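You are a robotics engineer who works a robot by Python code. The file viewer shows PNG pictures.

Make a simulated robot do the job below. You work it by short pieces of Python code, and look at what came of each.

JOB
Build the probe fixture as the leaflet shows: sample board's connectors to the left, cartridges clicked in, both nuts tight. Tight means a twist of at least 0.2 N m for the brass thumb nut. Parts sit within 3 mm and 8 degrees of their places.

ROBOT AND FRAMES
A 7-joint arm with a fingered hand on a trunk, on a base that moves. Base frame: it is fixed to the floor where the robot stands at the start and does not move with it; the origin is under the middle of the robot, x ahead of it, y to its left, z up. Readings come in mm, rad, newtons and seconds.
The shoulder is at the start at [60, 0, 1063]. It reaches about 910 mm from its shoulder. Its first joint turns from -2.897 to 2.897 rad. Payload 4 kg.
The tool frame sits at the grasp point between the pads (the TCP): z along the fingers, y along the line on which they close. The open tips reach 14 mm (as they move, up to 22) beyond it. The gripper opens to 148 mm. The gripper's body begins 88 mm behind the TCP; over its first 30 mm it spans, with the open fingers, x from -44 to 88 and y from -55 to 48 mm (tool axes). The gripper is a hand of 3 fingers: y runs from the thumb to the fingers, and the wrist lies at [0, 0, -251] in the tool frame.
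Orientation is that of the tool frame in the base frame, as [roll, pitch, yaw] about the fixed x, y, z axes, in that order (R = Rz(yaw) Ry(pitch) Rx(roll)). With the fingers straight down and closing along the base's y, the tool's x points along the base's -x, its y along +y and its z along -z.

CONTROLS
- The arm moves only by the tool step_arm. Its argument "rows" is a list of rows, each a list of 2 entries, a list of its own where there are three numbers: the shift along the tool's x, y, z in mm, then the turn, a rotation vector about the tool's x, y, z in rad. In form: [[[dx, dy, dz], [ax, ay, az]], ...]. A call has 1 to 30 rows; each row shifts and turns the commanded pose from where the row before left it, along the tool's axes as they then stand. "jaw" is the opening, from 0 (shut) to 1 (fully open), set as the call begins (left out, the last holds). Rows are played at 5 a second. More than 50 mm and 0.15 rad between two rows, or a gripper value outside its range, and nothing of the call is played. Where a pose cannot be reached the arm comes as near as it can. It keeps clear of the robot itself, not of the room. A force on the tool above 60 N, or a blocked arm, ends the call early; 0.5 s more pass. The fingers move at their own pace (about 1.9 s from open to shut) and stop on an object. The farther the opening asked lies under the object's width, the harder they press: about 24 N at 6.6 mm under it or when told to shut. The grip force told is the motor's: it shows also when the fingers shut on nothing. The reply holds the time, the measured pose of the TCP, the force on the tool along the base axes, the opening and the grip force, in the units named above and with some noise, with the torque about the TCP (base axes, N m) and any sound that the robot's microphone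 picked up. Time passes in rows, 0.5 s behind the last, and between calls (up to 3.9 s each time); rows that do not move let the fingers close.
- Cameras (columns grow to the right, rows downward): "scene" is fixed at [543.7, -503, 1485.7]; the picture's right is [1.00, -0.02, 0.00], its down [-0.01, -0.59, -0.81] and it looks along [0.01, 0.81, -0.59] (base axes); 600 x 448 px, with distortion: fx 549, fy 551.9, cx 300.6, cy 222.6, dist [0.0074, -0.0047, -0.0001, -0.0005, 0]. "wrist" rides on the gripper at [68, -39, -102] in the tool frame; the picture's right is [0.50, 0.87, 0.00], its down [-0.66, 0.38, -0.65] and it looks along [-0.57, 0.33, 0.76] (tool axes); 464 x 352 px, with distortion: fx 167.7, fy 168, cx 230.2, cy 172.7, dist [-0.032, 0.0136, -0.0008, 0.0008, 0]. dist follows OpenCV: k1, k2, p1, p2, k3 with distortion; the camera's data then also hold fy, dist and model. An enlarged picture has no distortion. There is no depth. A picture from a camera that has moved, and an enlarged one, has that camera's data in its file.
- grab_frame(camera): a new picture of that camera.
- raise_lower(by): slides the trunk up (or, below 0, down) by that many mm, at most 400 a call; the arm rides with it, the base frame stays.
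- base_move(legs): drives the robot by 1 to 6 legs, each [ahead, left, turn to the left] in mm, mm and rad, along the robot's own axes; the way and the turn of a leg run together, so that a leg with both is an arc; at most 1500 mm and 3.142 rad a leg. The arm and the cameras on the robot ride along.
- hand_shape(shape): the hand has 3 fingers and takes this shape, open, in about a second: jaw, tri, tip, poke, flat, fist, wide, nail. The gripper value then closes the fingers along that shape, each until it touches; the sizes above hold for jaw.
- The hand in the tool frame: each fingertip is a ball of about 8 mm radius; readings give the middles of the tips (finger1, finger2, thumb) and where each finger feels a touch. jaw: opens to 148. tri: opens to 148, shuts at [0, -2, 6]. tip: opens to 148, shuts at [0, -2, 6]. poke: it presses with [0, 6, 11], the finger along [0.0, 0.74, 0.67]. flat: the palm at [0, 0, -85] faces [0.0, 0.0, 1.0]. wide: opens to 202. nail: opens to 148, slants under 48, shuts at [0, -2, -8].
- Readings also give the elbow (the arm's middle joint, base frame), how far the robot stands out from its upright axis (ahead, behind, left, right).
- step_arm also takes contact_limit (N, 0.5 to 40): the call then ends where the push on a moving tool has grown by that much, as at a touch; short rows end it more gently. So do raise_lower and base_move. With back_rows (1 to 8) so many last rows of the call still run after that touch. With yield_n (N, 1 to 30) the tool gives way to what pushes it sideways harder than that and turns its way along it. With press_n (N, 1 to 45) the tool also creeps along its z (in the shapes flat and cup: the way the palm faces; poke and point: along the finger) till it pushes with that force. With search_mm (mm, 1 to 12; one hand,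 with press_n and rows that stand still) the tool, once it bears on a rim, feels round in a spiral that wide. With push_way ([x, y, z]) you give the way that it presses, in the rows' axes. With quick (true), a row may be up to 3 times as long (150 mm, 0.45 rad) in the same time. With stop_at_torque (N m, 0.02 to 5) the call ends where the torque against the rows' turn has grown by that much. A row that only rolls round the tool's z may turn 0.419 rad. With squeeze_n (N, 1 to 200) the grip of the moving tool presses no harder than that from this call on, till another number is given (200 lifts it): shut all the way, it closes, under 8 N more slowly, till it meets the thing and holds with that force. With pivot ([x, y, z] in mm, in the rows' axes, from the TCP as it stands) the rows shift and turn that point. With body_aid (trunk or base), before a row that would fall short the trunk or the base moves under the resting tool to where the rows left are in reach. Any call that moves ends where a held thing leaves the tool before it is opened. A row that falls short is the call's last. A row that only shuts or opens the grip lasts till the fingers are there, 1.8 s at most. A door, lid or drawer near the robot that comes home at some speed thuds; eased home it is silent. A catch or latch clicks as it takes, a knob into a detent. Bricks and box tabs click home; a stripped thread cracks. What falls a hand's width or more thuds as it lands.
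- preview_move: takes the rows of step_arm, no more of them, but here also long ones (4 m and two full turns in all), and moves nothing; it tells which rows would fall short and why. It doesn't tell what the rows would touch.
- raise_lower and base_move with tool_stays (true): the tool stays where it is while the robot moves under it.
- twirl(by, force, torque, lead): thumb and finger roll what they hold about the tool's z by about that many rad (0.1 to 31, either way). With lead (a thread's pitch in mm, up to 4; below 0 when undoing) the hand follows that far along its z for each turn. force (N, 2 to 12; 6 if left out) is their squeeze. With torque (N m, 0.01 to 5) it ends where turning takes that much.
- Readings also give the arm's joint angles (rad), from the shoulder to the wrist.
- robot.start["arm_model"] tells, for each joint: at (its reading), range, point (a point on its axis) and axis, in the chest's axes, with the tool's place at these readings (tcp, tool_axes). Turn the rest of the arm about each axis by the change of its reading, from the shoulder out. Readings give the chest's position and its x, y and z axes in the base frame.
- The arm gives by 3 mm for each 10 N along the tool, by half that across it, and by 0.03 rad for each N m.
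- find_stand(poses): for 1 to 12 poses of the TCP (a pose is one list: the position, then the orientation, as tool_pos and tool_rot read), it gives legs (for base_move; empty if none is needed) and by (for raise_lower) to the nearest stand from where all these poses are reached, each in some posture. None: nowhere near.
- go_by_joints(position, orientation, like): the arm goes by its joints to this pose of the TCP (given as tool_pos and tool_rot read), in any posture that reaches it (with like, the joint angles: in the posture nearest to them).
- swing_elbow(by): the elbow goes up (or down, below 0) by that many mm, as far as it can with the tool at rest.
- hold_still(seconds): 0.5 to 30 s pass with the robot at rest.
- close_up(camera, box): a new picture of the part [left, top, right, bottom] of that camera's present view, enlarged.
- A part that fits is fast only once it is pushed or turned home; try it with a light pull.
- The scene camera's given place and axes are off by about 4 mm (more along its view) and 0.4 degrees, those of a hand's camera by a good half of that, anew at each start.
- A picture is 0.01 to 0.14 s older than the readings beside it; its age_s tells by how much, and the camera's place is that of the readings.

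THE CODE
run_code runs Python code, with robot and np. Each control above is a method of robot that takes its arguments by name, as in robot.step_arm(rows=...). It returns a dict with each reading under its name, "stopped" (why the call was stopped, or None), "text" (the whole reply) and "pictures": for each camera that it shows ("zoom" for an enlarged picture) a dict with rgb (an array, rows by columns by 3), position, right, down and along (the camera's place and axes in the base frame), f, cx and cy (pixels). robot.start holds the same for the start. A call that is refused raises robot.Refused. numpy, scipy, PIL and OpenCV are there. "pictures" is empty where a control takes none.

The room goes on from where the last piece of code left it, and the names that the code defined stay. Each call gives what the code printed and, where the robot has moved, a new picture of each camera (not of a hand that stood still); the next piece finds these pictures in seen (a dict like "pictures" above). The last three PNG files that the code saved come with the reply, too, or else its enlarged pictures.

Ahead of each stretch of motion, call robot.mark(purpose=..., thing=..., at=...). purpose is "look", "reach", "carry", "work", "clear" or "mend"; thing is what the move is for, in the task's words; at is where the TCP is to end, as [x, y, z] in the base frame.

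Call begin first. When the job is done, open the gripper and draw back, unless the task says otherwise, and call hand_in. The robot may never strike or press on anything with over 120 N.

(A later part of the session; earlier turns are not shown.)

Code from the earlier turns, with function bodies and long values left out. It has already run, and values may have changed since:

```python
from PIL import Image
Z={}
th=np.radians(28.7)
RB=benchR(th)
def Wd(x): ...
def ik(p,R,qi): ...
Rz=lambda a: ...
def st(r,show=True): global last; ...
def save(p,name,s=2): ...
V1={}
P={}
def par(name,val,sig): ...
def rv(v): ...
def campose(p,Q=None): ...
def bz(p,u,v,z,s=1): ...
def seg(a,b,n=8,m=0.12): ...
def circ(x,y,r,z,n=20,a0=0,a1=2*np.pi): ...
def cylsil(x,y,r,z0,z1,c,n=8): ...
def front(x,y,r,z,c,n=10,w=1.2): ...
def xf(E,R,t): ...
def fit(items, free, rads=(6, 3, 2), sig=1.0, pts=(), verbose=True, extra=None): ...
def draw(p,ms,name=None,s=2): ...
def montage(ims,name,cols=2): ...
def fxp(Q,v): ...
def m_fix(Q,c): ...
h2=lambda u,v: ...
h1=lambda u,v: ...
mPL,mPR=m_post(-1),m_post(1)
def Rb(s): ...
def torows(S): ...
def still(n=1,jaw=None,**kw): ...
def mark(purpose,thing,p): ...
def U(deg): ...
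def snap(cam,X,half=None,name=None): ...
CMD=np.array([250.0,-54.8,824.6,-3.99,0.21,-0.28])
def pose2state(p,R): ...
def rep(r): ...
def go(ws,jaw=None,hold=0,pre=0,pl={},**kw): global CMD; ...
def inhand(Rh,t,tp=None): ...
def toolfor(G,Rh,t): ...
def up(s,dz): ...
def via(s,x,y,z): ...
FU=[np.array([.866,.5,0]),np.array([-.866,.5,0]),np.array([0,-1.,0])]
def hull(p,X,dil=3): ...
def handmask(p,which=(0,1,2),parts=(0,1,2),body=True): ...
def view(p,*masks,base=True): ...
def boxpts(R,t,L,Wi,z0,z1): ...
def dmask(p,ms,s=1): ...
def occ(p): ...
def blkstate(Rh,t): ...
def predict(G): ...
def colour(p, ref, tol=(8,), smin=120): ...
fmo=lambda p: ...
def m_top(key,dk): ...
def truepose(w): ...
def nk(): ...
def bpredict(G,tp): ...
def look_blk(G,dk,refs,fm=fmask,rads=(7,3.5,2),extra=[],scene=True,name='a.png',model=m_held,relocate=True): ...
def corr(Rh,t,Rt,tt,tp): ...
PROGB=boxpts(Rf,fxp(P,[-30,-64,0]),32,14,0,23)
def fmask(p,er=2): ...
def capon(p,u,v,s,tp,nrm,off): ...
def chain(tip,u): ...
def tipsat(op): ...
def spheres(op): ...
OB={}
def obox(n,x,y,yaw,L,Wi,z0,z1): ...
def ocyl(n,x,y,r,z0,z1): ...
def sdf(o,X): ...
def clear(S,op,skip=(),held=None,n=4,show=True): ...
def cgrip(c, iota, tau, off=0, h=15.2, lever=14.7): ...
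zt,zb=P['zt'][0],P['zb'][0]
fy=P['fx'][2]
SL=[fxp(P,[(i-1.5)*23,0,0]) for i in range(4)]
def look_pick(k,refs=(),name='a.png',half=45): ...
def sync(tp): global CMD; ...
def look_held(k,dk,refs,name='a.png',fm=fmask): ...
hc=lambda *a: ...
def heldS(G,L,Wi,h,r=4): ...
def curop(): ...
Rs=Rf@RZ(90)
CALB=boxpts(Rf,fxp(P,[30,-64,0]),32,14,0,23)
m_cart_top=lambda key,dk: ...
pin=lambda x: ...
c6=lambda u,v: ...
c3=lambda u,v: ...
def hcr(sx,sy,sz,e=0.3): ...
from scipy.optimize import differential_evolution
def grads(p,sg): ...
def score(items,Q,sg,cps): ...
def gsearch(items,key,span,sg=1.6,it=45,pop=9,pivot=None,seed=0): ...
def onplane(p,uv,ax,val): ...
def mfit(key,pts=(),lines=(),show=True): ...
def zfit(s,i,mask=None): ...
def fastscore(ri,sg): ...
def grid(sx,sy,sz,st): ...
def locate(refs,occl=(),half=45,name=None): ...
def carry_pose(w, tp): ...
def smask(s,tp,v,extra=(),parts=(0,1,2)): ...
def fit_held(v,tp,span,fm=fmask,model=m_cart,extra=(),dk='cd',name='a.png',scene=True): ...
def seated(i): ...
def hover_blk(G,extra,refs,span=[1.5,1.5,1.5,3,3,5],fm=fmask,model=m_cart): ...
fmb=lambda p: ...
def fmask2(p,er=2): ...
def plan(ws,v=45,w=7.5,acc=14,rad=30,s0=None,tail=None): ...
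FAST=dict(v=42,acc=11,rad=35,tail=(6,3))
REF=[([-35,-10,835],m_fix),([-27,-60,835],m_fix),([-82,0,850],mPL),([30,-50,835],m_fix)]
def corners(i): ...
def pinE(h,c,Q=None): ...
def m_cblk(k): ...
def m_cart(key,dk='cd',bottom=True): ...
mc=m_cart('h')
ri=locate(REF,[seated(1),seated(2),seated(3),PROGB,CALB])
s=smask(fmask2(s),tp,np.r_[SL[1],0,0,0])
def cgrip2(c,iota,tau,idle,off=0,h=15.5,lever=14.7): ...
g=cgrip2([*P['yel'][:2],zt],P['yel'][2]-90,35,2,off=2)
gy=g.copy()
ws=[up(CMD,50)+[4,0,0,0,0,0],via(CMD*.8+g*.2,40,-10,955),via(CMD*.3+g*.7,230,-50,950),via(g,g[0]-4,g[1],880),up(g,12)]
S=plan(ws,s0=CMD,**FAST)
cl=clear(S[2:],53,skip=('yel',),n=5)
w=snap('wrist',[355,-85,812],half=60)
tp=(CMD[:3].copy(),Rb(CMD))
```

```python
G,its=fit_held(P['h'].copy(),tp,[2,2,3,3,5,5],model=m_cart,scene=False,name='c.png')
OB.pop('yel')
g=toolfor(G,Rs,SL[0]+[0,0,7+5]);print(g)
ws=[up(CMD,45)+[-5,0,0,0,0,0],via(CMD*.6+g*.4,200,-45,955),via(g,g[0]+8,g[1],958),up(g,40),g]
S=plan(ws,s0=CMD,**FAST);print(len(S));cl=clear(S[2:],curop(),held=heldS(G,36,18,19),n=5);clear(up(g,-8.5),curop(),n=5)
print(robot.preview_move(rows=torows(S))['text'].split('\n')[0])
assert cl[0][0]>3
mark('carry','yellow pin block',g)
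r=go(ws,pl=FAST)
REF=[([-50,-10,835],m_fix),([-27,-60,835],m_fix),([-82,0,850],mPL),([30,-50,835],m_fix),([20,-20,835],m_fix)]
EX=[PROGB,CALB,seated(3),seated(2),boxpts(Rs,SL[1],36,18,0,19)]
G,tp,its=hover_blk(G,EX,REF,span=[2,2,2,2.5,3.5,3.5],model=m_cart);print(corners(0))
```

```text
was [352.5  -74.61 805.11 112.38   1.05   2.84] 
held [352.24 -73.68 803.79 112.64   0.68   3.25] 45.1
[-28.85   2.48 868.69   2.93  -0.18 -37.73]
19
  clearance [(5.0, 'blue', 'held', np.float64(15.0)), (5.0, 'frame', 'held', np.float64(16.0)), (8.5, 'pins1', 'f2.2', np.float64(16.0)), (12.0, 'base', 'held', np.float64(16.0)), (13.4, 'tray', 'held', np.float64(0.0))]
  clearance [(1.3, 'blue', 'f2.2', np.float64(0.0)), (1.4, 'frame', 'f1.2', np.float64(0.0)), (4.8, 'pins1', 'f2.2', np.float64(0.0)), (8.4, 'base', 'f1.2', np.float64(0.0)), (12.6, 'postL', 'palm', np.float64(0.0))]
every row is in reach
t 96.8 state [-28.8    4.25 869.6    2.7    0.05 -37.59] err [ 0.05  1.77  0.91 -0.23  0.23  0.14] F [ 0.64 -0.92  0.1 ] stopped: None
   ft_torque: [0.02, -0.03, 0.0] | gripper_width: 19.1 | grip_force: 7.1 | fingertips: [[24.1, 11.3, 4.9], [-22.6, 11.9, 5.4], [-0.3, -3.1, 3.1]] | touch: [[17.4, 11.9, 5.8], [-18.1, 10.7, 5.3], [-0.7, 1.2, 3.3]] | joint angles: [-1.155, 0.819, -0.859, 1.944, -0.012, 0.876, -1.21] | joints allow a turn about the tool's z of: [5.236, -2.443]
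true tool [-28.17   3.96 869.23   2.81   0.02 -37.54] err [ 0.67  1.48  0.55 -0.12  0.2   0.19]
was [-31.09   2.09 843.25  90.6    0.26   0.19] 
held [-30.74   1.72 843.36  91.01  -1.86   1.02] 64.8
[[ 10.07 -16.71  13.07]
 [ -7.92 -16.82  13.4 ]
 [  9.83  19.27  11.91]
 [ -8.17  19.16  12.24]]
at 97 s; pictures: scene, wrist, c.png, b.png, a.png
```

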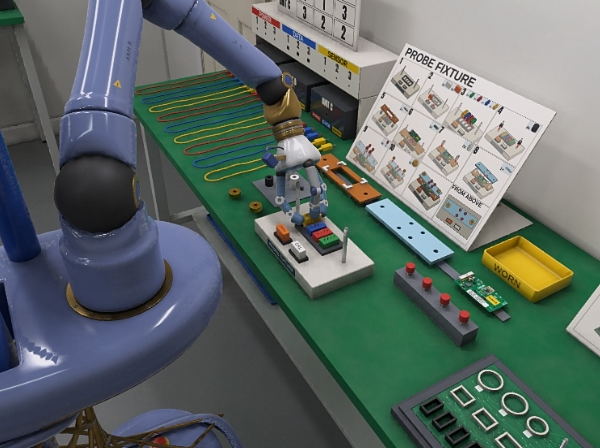

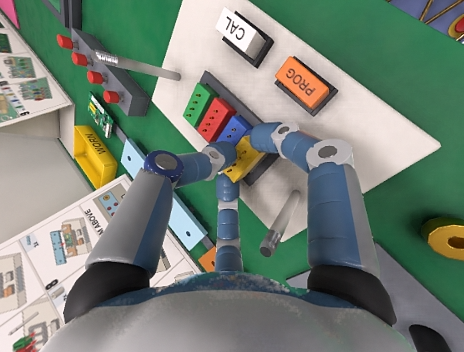

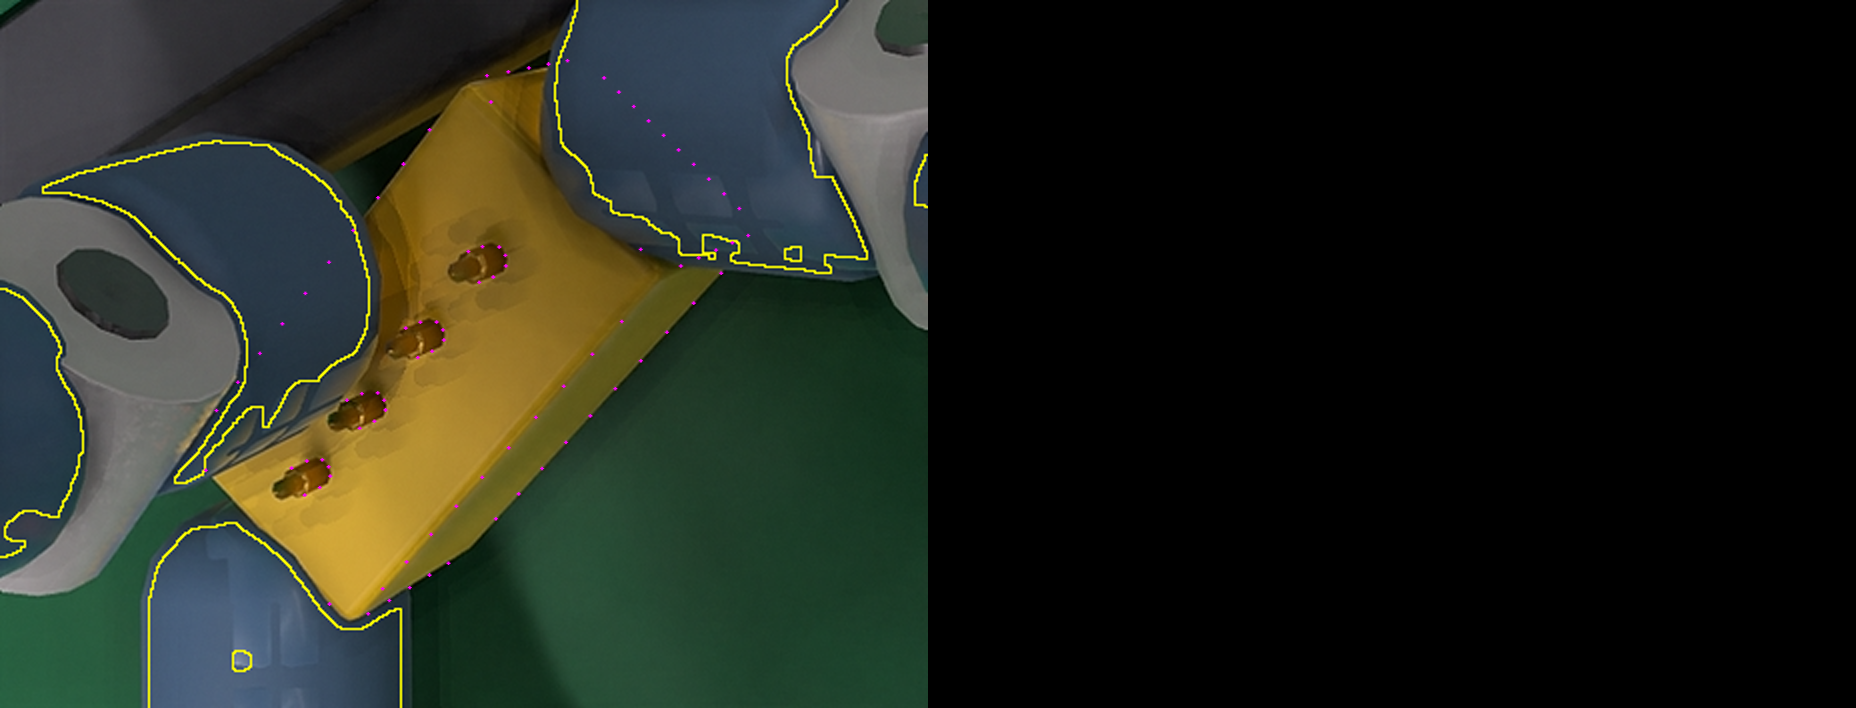

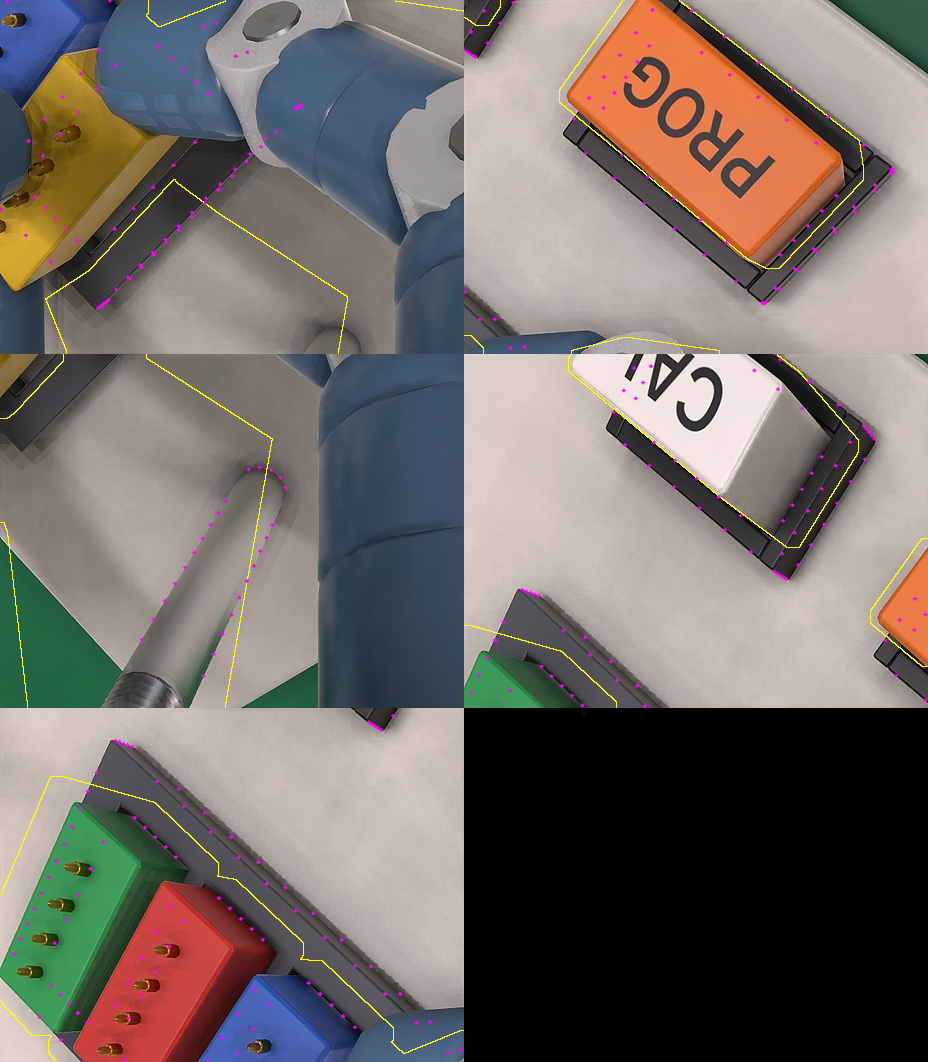

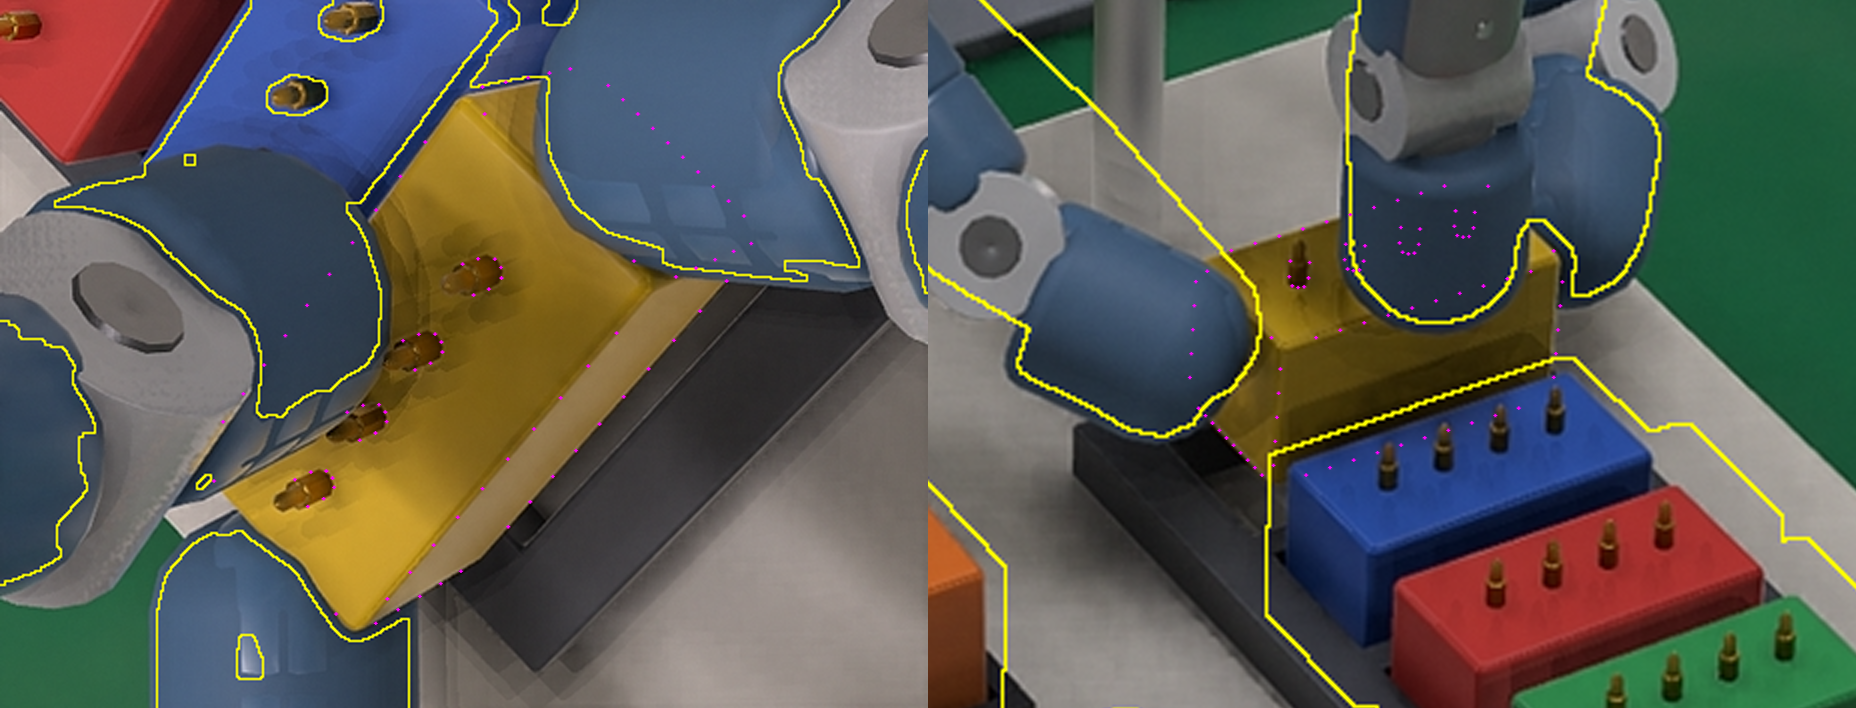

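```python
g=toolfor(G,rv(np.radians([-.6,.3,0]))@Rs,SL[0]+[0.05,0.2,10]);print(g-CMD)
r=go([g,up(g,-7)],hold=1,pl=dict(v=2.5,w=1.5,acc=3,rad=0.3),contact_limit=4)
G,tp,its=hover_blk(G,EX,REF,span=[2,2,2,2.5,3.5,3.5],model=m_cart_top);print(corners(0))
```

```text
[-1.2  -1.62 -2.58 -0.81  0.82 -0.73]
t 98.2 state [-30.27   3.01 859.1    1.96   0.69 -38.19] err [-0.9   0.67 -0.55 -0.05 -0.15  0.08] F [ 0.46 -0.82  0.2 ] stopped: None
   ft_torque: [0.01, -0.05, 0.02] | gripper_width: 20.0 | grip_force: 7.3 | fingertips: [[22.7, 11.4, 5.3], [-24.5, 10.2, 4.8], [-0.3, -3.1, 3.1]] | touch: [[18.2, 11.6, 4.8], [-17.6, 11.4, 5.8], [-0.2, 2.7, 3.9]] | joint angles: [-1.168, 0.846, -0.853, 1.955, -0.007, 0.85, -1.175] | joints allow a turn about the tool's z of: [5.061, -2.443]
true tool [-29.77   1.97 858.99   1.99   0.73 -38.22] err [-0.39 -0.37 -0.66 -0.01 -0.11  0.05]
was [-32.04   0.28 833.05  90.59  -0.7    0.35] 
held [-31.94   0.82 833.26  89.97   0.34  -0.16] 55.8
[[  8.53 -17.77   2.47]
 [ -9.47 -17.57   2.42]
 [  8.95  18.22   2.69]
 [ -9.05  18.43   2.64]]
at 98 s; pictures: scene, wrist, b.png, a.png
```

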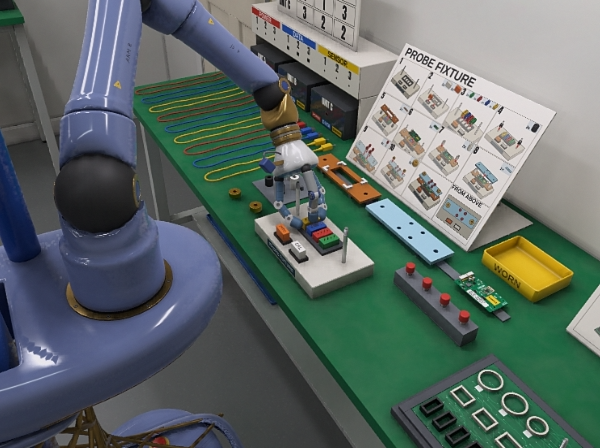

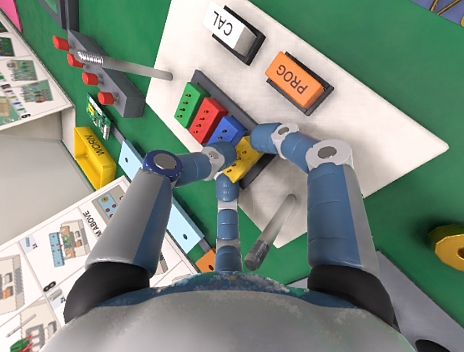

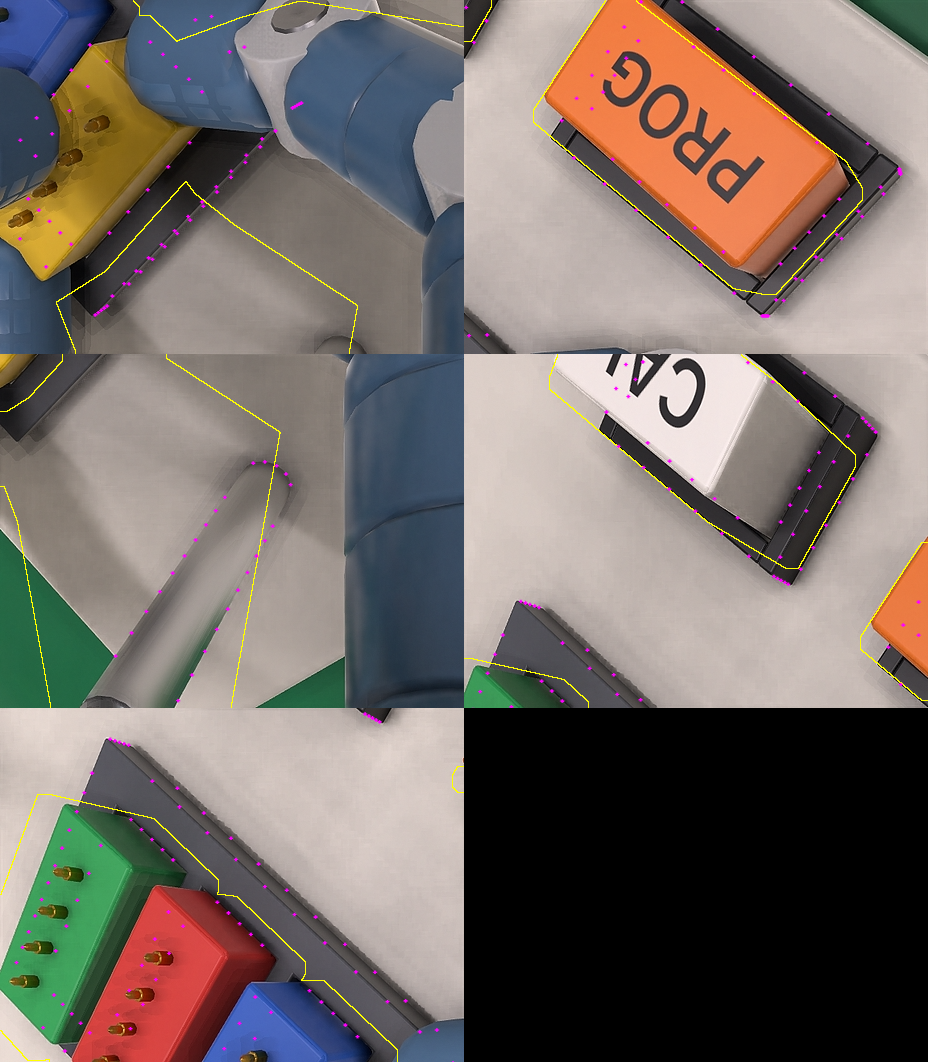

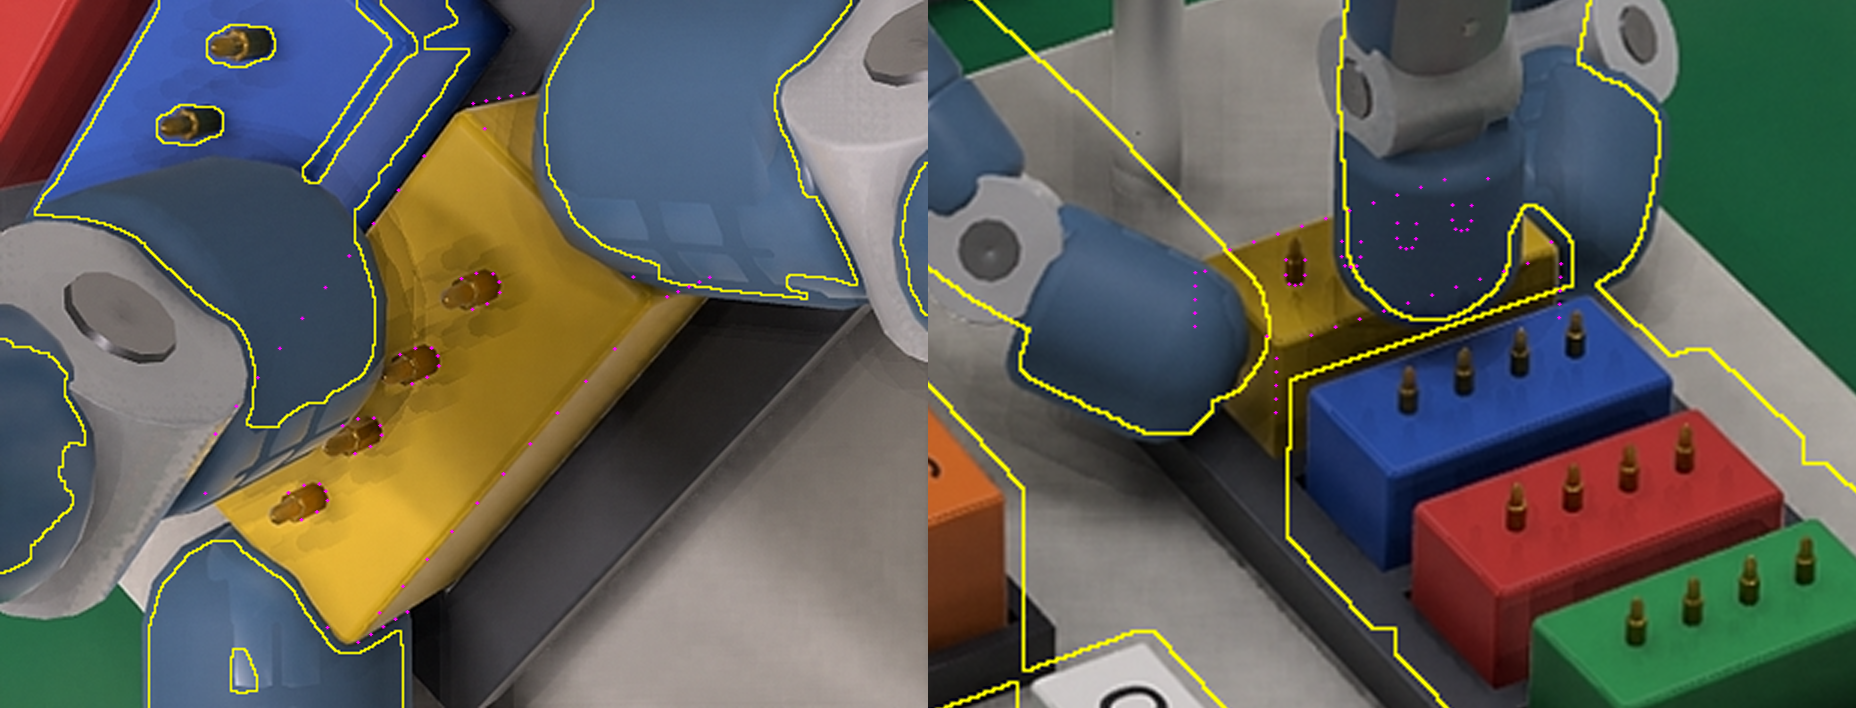

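```python
mark('clear','yellow pin block',up(CMD,60))
r=still(1,jaw=47)
obox('yel',*SL[0][:2],fy+90,36,18,zb,zb+19);obox('pins0',*SL[0][:2],fy+90,24,2.4,zb,zb+25)
s=snap('scene',SL[0]+[0,0,12]);s=smask(fmask(s),tp,np.r_[SL[0],0,0,0]);zfit(s,0);Image.fromarray(draw(s,[mc],s=4)[500:1300,700:1700]).save('a.png')
par('mat',2,1.5);par('bsd',[10,4.6,22],[1,1,4]);par('wsd',[10,4.6,31],[1,1,4]);par('nd',[13.5,3.8,12],[1,1,4])
for k,(u,v,z) in dict(bs1=(324,191,825),bs2=(393,239,825),ws1=(450,132,834),ws2=(476,189,834),n1=(119,275,813),n2=(243,356,813)).items(): par(k,bz(Z['h'],u,v,z)[:2],8)
def cylE(ro,ri,h,c,bottom=True): return np.vstack([circ(0,0,ro,h,24),circ(0,0,ri,h,14),cylsil(0,0,ro,0,h,c,6)]+([front(0,0,ro,0,c,10)] if bottom else []))
def m_sp(k):
    def m(Q,c):
        t=np.r_[Q[k],Q['zt'][0]+(0 if k[0]=='n' else Q['mat'][0])];return xf(cylE(*Q[{'b':'bsd','w':'wsd','n':'nd'}[k[0]]],c-t),np.eye(3),t)
    return m
SPK=['bs1','bs2','ws1','ws2','n1','n2'];MS={k:m_sp(k) for k in SPK}
def topc(k): return lambda Q:np.r_[Q[k],Q['zt'][0]+(0 if k[0]=='n' else Q['mat'][0])+Q[{'b':'bsd','w':'wsd','n':'nd'}[k[0]]][2]]
pts=[(Z['h'],topc(k),h1(*a)) for k,a in dict(bs1=(324,191),bs2=(393,239),ws1=(450,132),ws2=(476,189),n1=(119,275),n2=(243,356)).items()]
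pts+=[(V1['sp'],topc(k),h2(*a)) for k,a in dict(bs1=(503,410),bs2=(366,369),ws1=(356,561),ws2=(275,485),n1=(773,153),n2=(507,85)).items()]
fr_=SPK+['mat','bsd','wsd','nd'];fit([],fr_,pts=pts,rads=(4,),verbose=False)
spit=[(p,MS[k]) for k in SPK for p in (Z['h'],V1['sp'])]
fit(spit,fr_,rads=(8,4,2))
Image.fromarray(draw(Z['h'],MS.values())).save('b.png');Image.fromarray(draw(V1['sp'],MS.values())).save('c.png')
print('pegs',bz(Z['h'],393,305,zt+2),bz(Z['h'],521,267,zt+2),'mat',[bz(Z['h'],u,v,zt+2) for u,v in [(222,221),(361,368)]],bz(V1['sp'],17,437,zt+2,2))
```

```text
t 100.5 state [-30.67   3.11 859.5    1.92   0.78 -38.07] err [-0.91  1.14  0.51 -0.08  0.05  0.15] F [-1.01  0.44  1.1 ] stopped: None
   mean force: [0.01, 0.12, 0.17] | ft_torque: [0.0, -0.01, -0.02] | gripper_width: 48.1 | grip_force: 0.0 | fingertips: [[28.9, 16.2, 5.8], [-29.5, 16.3, 6.5], [0.0, -31.6, 6.0]] | touch: [[25.4, 18.9, 15.4], [-26.1, 20.2, 15.2], -] | joint angles: [-1.168, 0.845, -0.853, 1.955, -0.007, 0.85, -1.175] | joints allow a turn about the tool's z of: [5.061, -2.443]
foot over floor 0.58 [-31.73   0.41 831.28  90.22   0.1   -0.11]
n 659 median px 0.1
  bs1 [-248.05   18.39] +- [0.37 0.18]
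  bs2 [-206.06   25.65] +- [0.35 0.19]
  ws1 [-248.66   73.43] +- [0.37 0.22]
  ws2 [-207.81   62.26] +- [0.35 0.21]
  n1 [-243.33  -69.56] +- [0.19 0.09]
  n2 [-173.88  -51.87] +- [0.17 0.09]
  mat [2.96] +- [0.29]
  bsd [ 9.89  4.4  19.95] +- [0.04 0.08 0.12]
  wsd [10.01  4.39 30.  ] +- [0.05 0.08 0.15]
  nd [13.17  4.17 14.76] +- [0.05 0.07 0.15]
pegs [-194.61   19.81  802.97] [-194.56   74.73  802.97] mat [array([-277.63,  -11.26,  802.97]), array([-163.73,   -9.57,  802.97])] [-164.56  103.76  802.97]
at 101 s; pictures: scene, wrist, a.png, b.png, c.png
```

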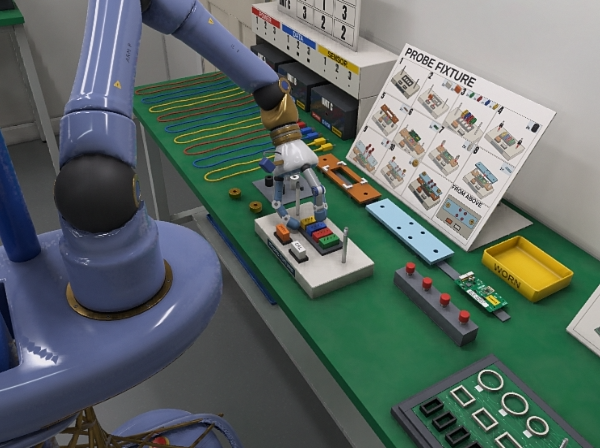

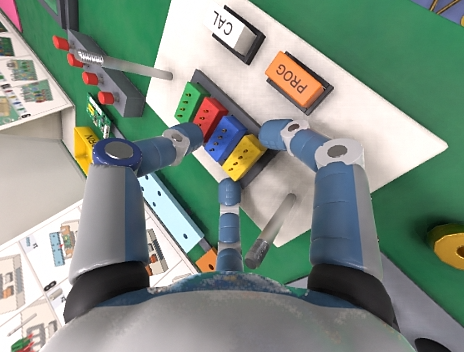

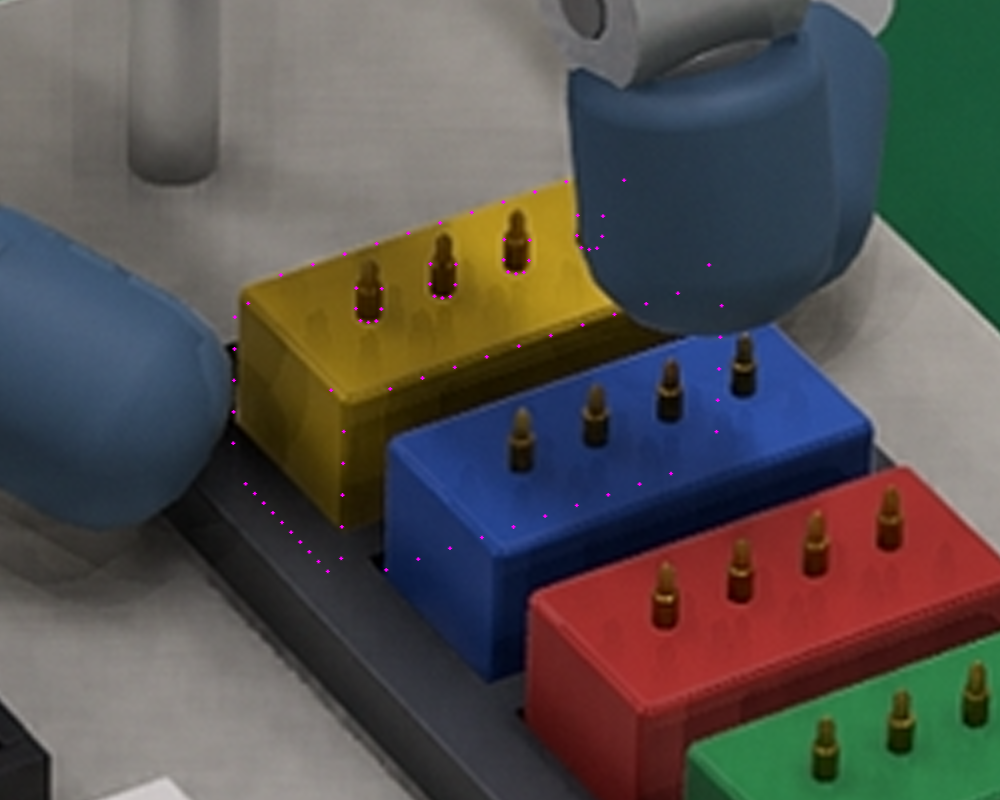

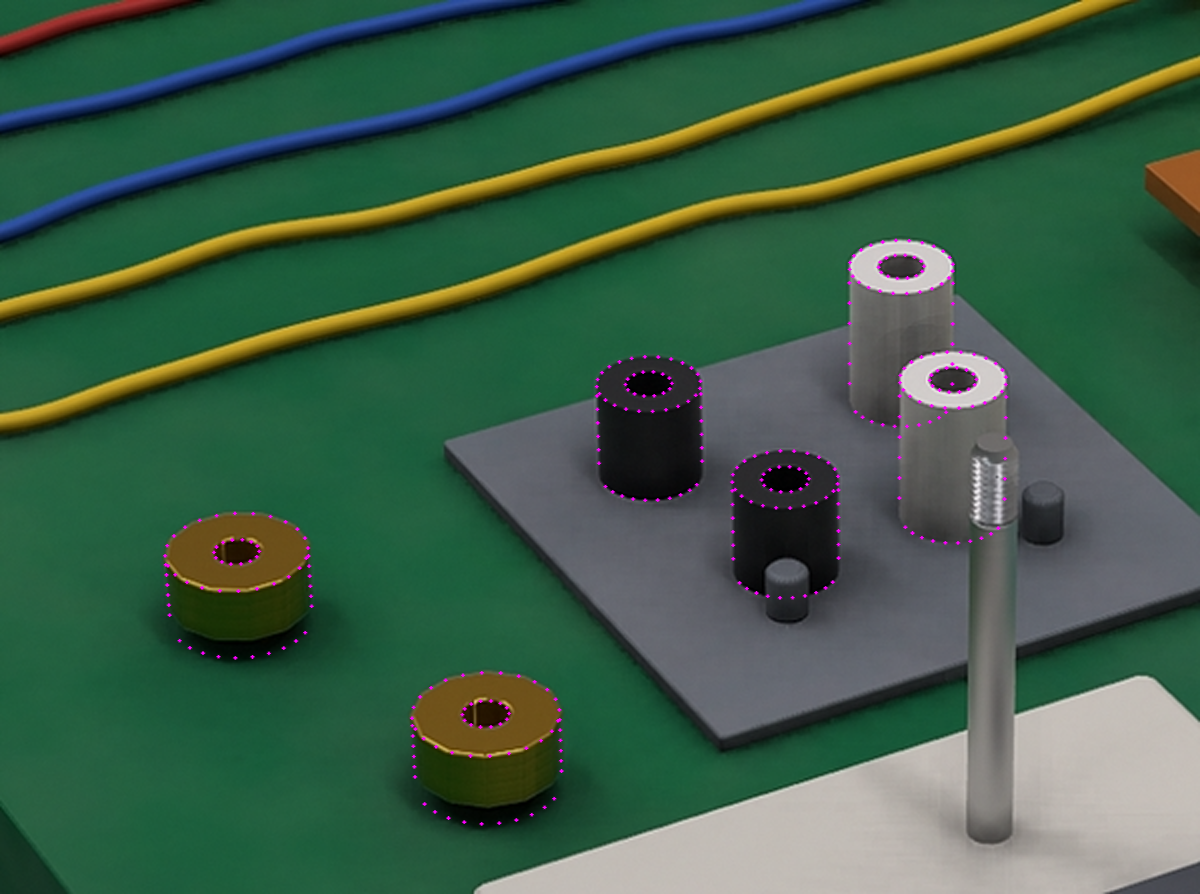

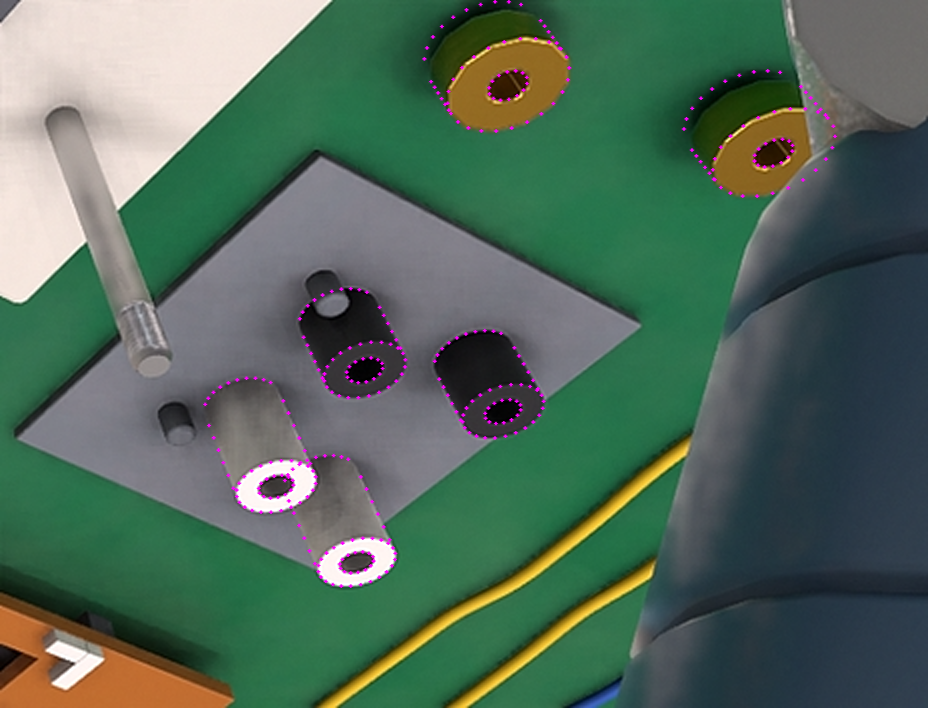

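```python
OB.pop('spacers');zm=zt+P['mat'][0]
obox('mat',-221,46,0.6,115,115,zt,zm)
for k in SPK: d=P[{'b':'bsd','w':'wsd','n':'nd'}[k[0]]];z0=zt if k[0]=='n' else zm;ocyl(k,*P[k],d[0],z0,z0+d[2])
ocyl('peg1',-193.3,19,3.7,zm,zm+10);ocyl('peg2',-193.6,74,3.7,zm,zm+10)
def rgrip(xy,ztip,az): return np.array([xy[0],xy[1],ztip+5.8,az,0,0])
def bestaz(xy,ztip,op,skip,azs):
    return sorted([(min(c[0] for c in clear(rgrip(xy,ztip,a),op,skip=skip+('bench','mat','base'),show=False)),a) for a in azs],reverse=True)
AZS=range(-150,31,10)
print('bs2',bestaz(P['bs2'],zm+14.5,34,('bs2',),AZS)[:8])
print('bs1',bestaz(P['bs1'],zm+14.5,34,('bs1','bs2'),AZS)[:8])
PL_,PR_=fxp(P,[-85,0,0]),fxp(P,[85,0,0])
print('L',bestaz(PL_,zb+14.5,32,('postL',),AZS)[:8]);print('R',bestaz(PR_,zb+14.5,32,('postR',),AZS)[:8])
```

```text
bs2 [(8.2, 30), (8.2, -90), (5.2, 20), (5.2, -100), (2.9, -80), (2.2, 10), (2.2, -110), (-1.7, -70)]
bs1 [(13.9, 10), (13.9, -110), (9.9, 20), (9.9, -100), (7.5, 0), (7.5, -120), (4.7, 30), (4.7, -90)]
L [(13.7, -60), (10.9, -50), (10.5, -70), (8.0, -40), (7.5, -80), (4.7, -30), (4.7, -150), (4.4, 30)]
R [(13.7, 0), (13.7, -120), (10.9, 10), (10.9, -110), (10.5, -10), (10.5, -130), (8.0, 20), (8.0, -100)]
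at 101 s; pictures: none, as the robot has not moved
```

```python
g=rgrip(P['bs2'],zm+14.5,-90)
ws=[via(CMD,CMD[0],CMD[1],950),via(CMD*.55+g*.45,-120,10,950),via(g,g[0],g[1],885),g]
S=plan(ws,s0=CMD,**FAST);print(len(S));cl=clear(S[2:],46,skip=('bs2','mat','bench'),n=5);clear(S[-5:],34,skip=('bs2','mat','bench'),n=3)
print(robot.preview_move(rows=torows(S))['text'].split('\n')[0])
```

```text
23
  clearance [(6.1, 'ws1', 'f0.2', np.float64(20.0)), (8.3, 'bs1', 'f0.2', np.float64(20.0)), (10.7, 'pins0', 'f0.2', np.float64(0.0)), (11.4, 'yel', 'f0.2', np.float64(0.0)), (14.8, 'ws2', 'f0.2', np.float64(17.0))]
  clearance [(8.2, 'bs1', 'f0.2', np.float64(4.0)), (8.8, 'ws1', 'f0.1', np.float64(4.0)), (10.0, 'peg1', 'f1.2', np.float64(4.0))]
every row is in reach
at 101 s; pictures: scene, wrist
```

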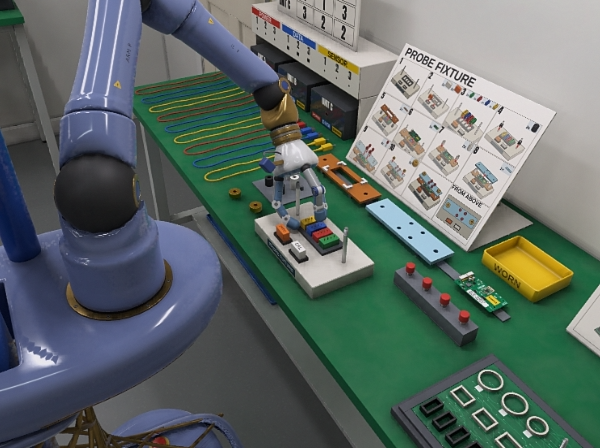

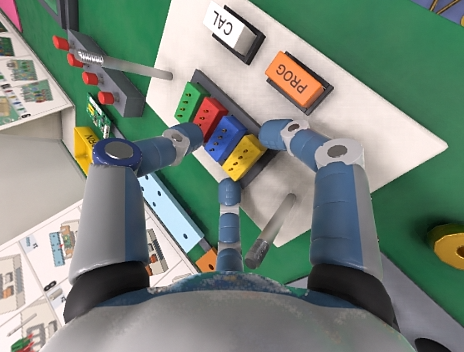

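```python
mark('reach','black spacer',g)
r=go(ws,pl=FAST)
def look_sp(k,others,name='a.png'):
    def ctr(j): return np.r_[P[j],zm+10]
    ri=locate([(ctr(j),MS[j]) for j in [k]+others],name=name);tp=truepose(ri[0][0])
    print('true tool',pose2state(*tp),'err',pose2state(*tp)-CMD);return tp
tp=look_sp('bs2',['ws2','bs1','n2'])
```

```text
t 105.3 state [-204.8    27.19  824.9   -89.87   -0.03   -0.17] err [ 1.25  1.55  0.67  0.13 -0.03 -0.17] F [ 0.35 -0.19  0.3 ] stopped: None
   ft_torque: [0.01, 0.0, -0.01] | gripper_width: 47.3 | grip_force: 0.1 | fingertips: [[26.2, 14.9, 5.6], [-27.1, 15.0, 6.0], [0.0, -31.6, 6.0]] | joint angles: [-1.162, 0.881, -0.89, 1.815, 0.871, 0.894, -0.143] | joints allow a turn about the tool's z of: [3.316, -4.363]
true tool [-202.79   26.73  824.8   -89.94    0.03   -0.33] err [ 3.27  1.09  0.57  0.06  0.03 -0.33]
at 105 s; pictures: scene, wrist, a.png
```

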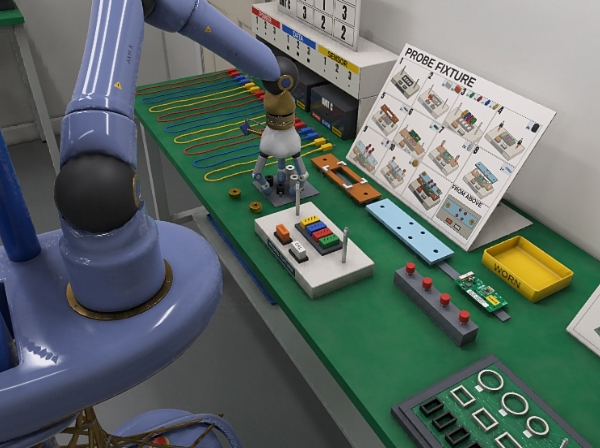

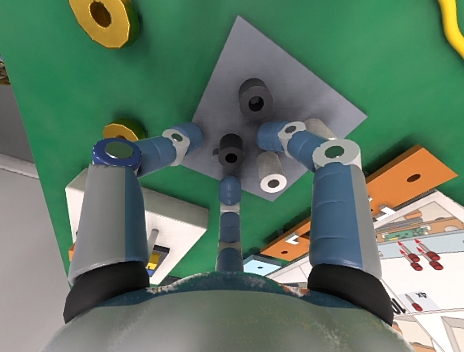

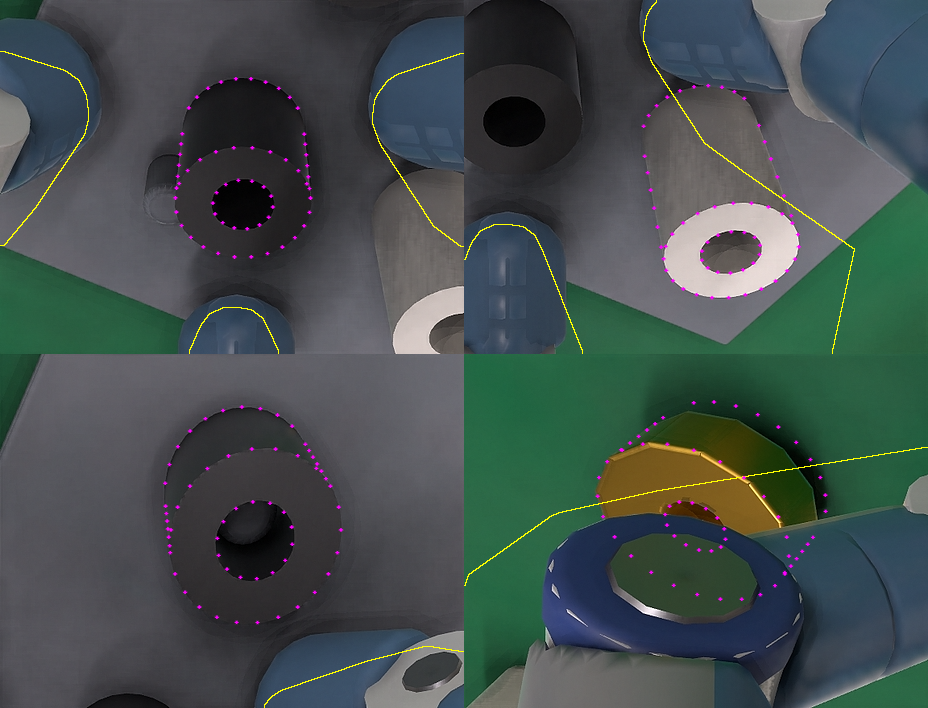

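```python
NV=[snap('wrist',[*P['n1'],zt+8],half=42)]
sync(tp)
r=go([g+[0.5,0.15,0,0,0,0]],pl=dict(v=3,w=1,acc=3),hold=7,jaw=0,squeeze_n=7)
def A5(v): return rv(np.radians([v[3],v[4],0])),np.array(v[:3])
def m_cyl(key,dk,extra=None):
    def m(Q,c):
        R,t=A5(Q[key]);E=cylE(*Q[dk],R.T@(c-t)) if extra is None else extra(Q,R.T@(c-t));return xf(E,R,t)
    return m
def axstate(z,t):
    ax=np.cross([0,0,1.],z);n=np.linalg.norm(ax);w=ax/(n+1e-12)*np.arctan2(n,z[2]);return np.r_[t,np.degrees(w[:2])]
def fit_cyl(v,tp,dk,span=(2,2,2,5,5),name='a.png',scene=True,model=None,extra=(),hc=None):
    par('c',v,[3,3,3,6,6]);m=model or m_cyl('c',dk);hc=P[dk][2]/2 if hc is None else hc;c=v[:3]+[0,0,hc]
    its=[(fmask(snap('wrist',c,half=40),0),m)]
    if scene: its.append((smask(fmask(snap('scene',c),0),tp,v,extra),m))
    v0=P['c'].copy();cps=[campose(p) for p,_ in its];Q=dict(P);sp=np.array(span,float)
    def tov(x): u=v0+x*sp;u[:3]+=(A5(v0)[0]-A5(u)[0])@np.array([0,0,hc]);return u
    def f(x): Q['c']=tov(x);return -score(its,Q,1.6,cps)+0.5*(x*x).sum()
    o=differential_evolution(f,[(-1,1)]*5,popsize=8,maxiter=32,seed=0,polish=False,tol=0,x0=np.zeros(5),mutation=(.4,.8),recombination=.9);P['c']=tov(o.x)
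    fit(its,['c'],rads=(2.5,2),verbose=False);print('was',v,'\nheld',P['c'],round(-o.fun,1))
    montage([dmask(its[0][0],[m],2)]+([dmask(its[1][0],[m],3)[318:1026,440:1368]] if scene else []),name)
    R,t=A5(P['c']);return (tp[1].T@R[:,2],tp[1].T@(t-tp[0])),its
def cpredict(Gc,tp): return axstate(tp[1]@Gc[0],tp[0]+tp[1]@Gc[1])
def toolforc(Gc,t,az,z=(0,0,1.)):
    R=Rb([0,0,0,az,0,0]);a=R@Gc[0];ax=np.cross(a,z);n=np.linalg.norm(ax);R=rv(ax/(n+1e-12)*np.arctan2(n,a@np.array(z)))@R
    s=pose2state(np.array(t)-R@Gc[1],R);s[3]+=360*np.round((az-s[3])/360);return s
ri=locate([(np.r_[P[j],zm+10],MS[j]) for j in ('ws2','bs1')]);tp=truepose(ri[0][0]);print(pose2state(*tp)-g);sync(tp)
Gc,its=fit_cyl(np.r_[P['bs2'],zm,0,0],tp,'bsd',scene=False);print(Gc)
save(NV[0],'b.png')
```

```text
t 107.3 state [-208.24   25.08  824.1   -89.87   -0.03   -0.17] err [-2.68 -0.71 -0.13  0.13 -0.03 -0.17] F [0.46 0.21 0.6 ] stopped: None
   mean force: [0.26, -0.21, 0.13] | ft_torque: [0.0, 0.0, -0.02] | gripper_width: 18.1 | grip_force: 7.3 | fingertips: [[12.9, 7.1, 5.3], [-13.5, 7.7, 5.2], [-0.9, -15.6, 5.7]] | touch: [[7.5, 5.1, 4.9], [-9.7, 4.9, 4.7], [-1.4, -10.1, 4.7]] | joint angles: [-1.166, 0.883, -0.887, 1.815, 0.873, 0.892, -0.138] | joints allow a turn about the tool's z of: [3.316, -4.363]
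[ 0.35 -0.05 -0.49  0.05 -0.01 -0.28]
was [-206.06   25.65  803.93    0.      0.  ] 
held [-206.91   24.19  805.63    0.41    0.25] 28.2
(array([-0.01, -0.01, -1.  ]), array([ 1.29, -1.4 , 18.11]))
at 107 s; pictures: scene, wrist, a.png, b.png
```

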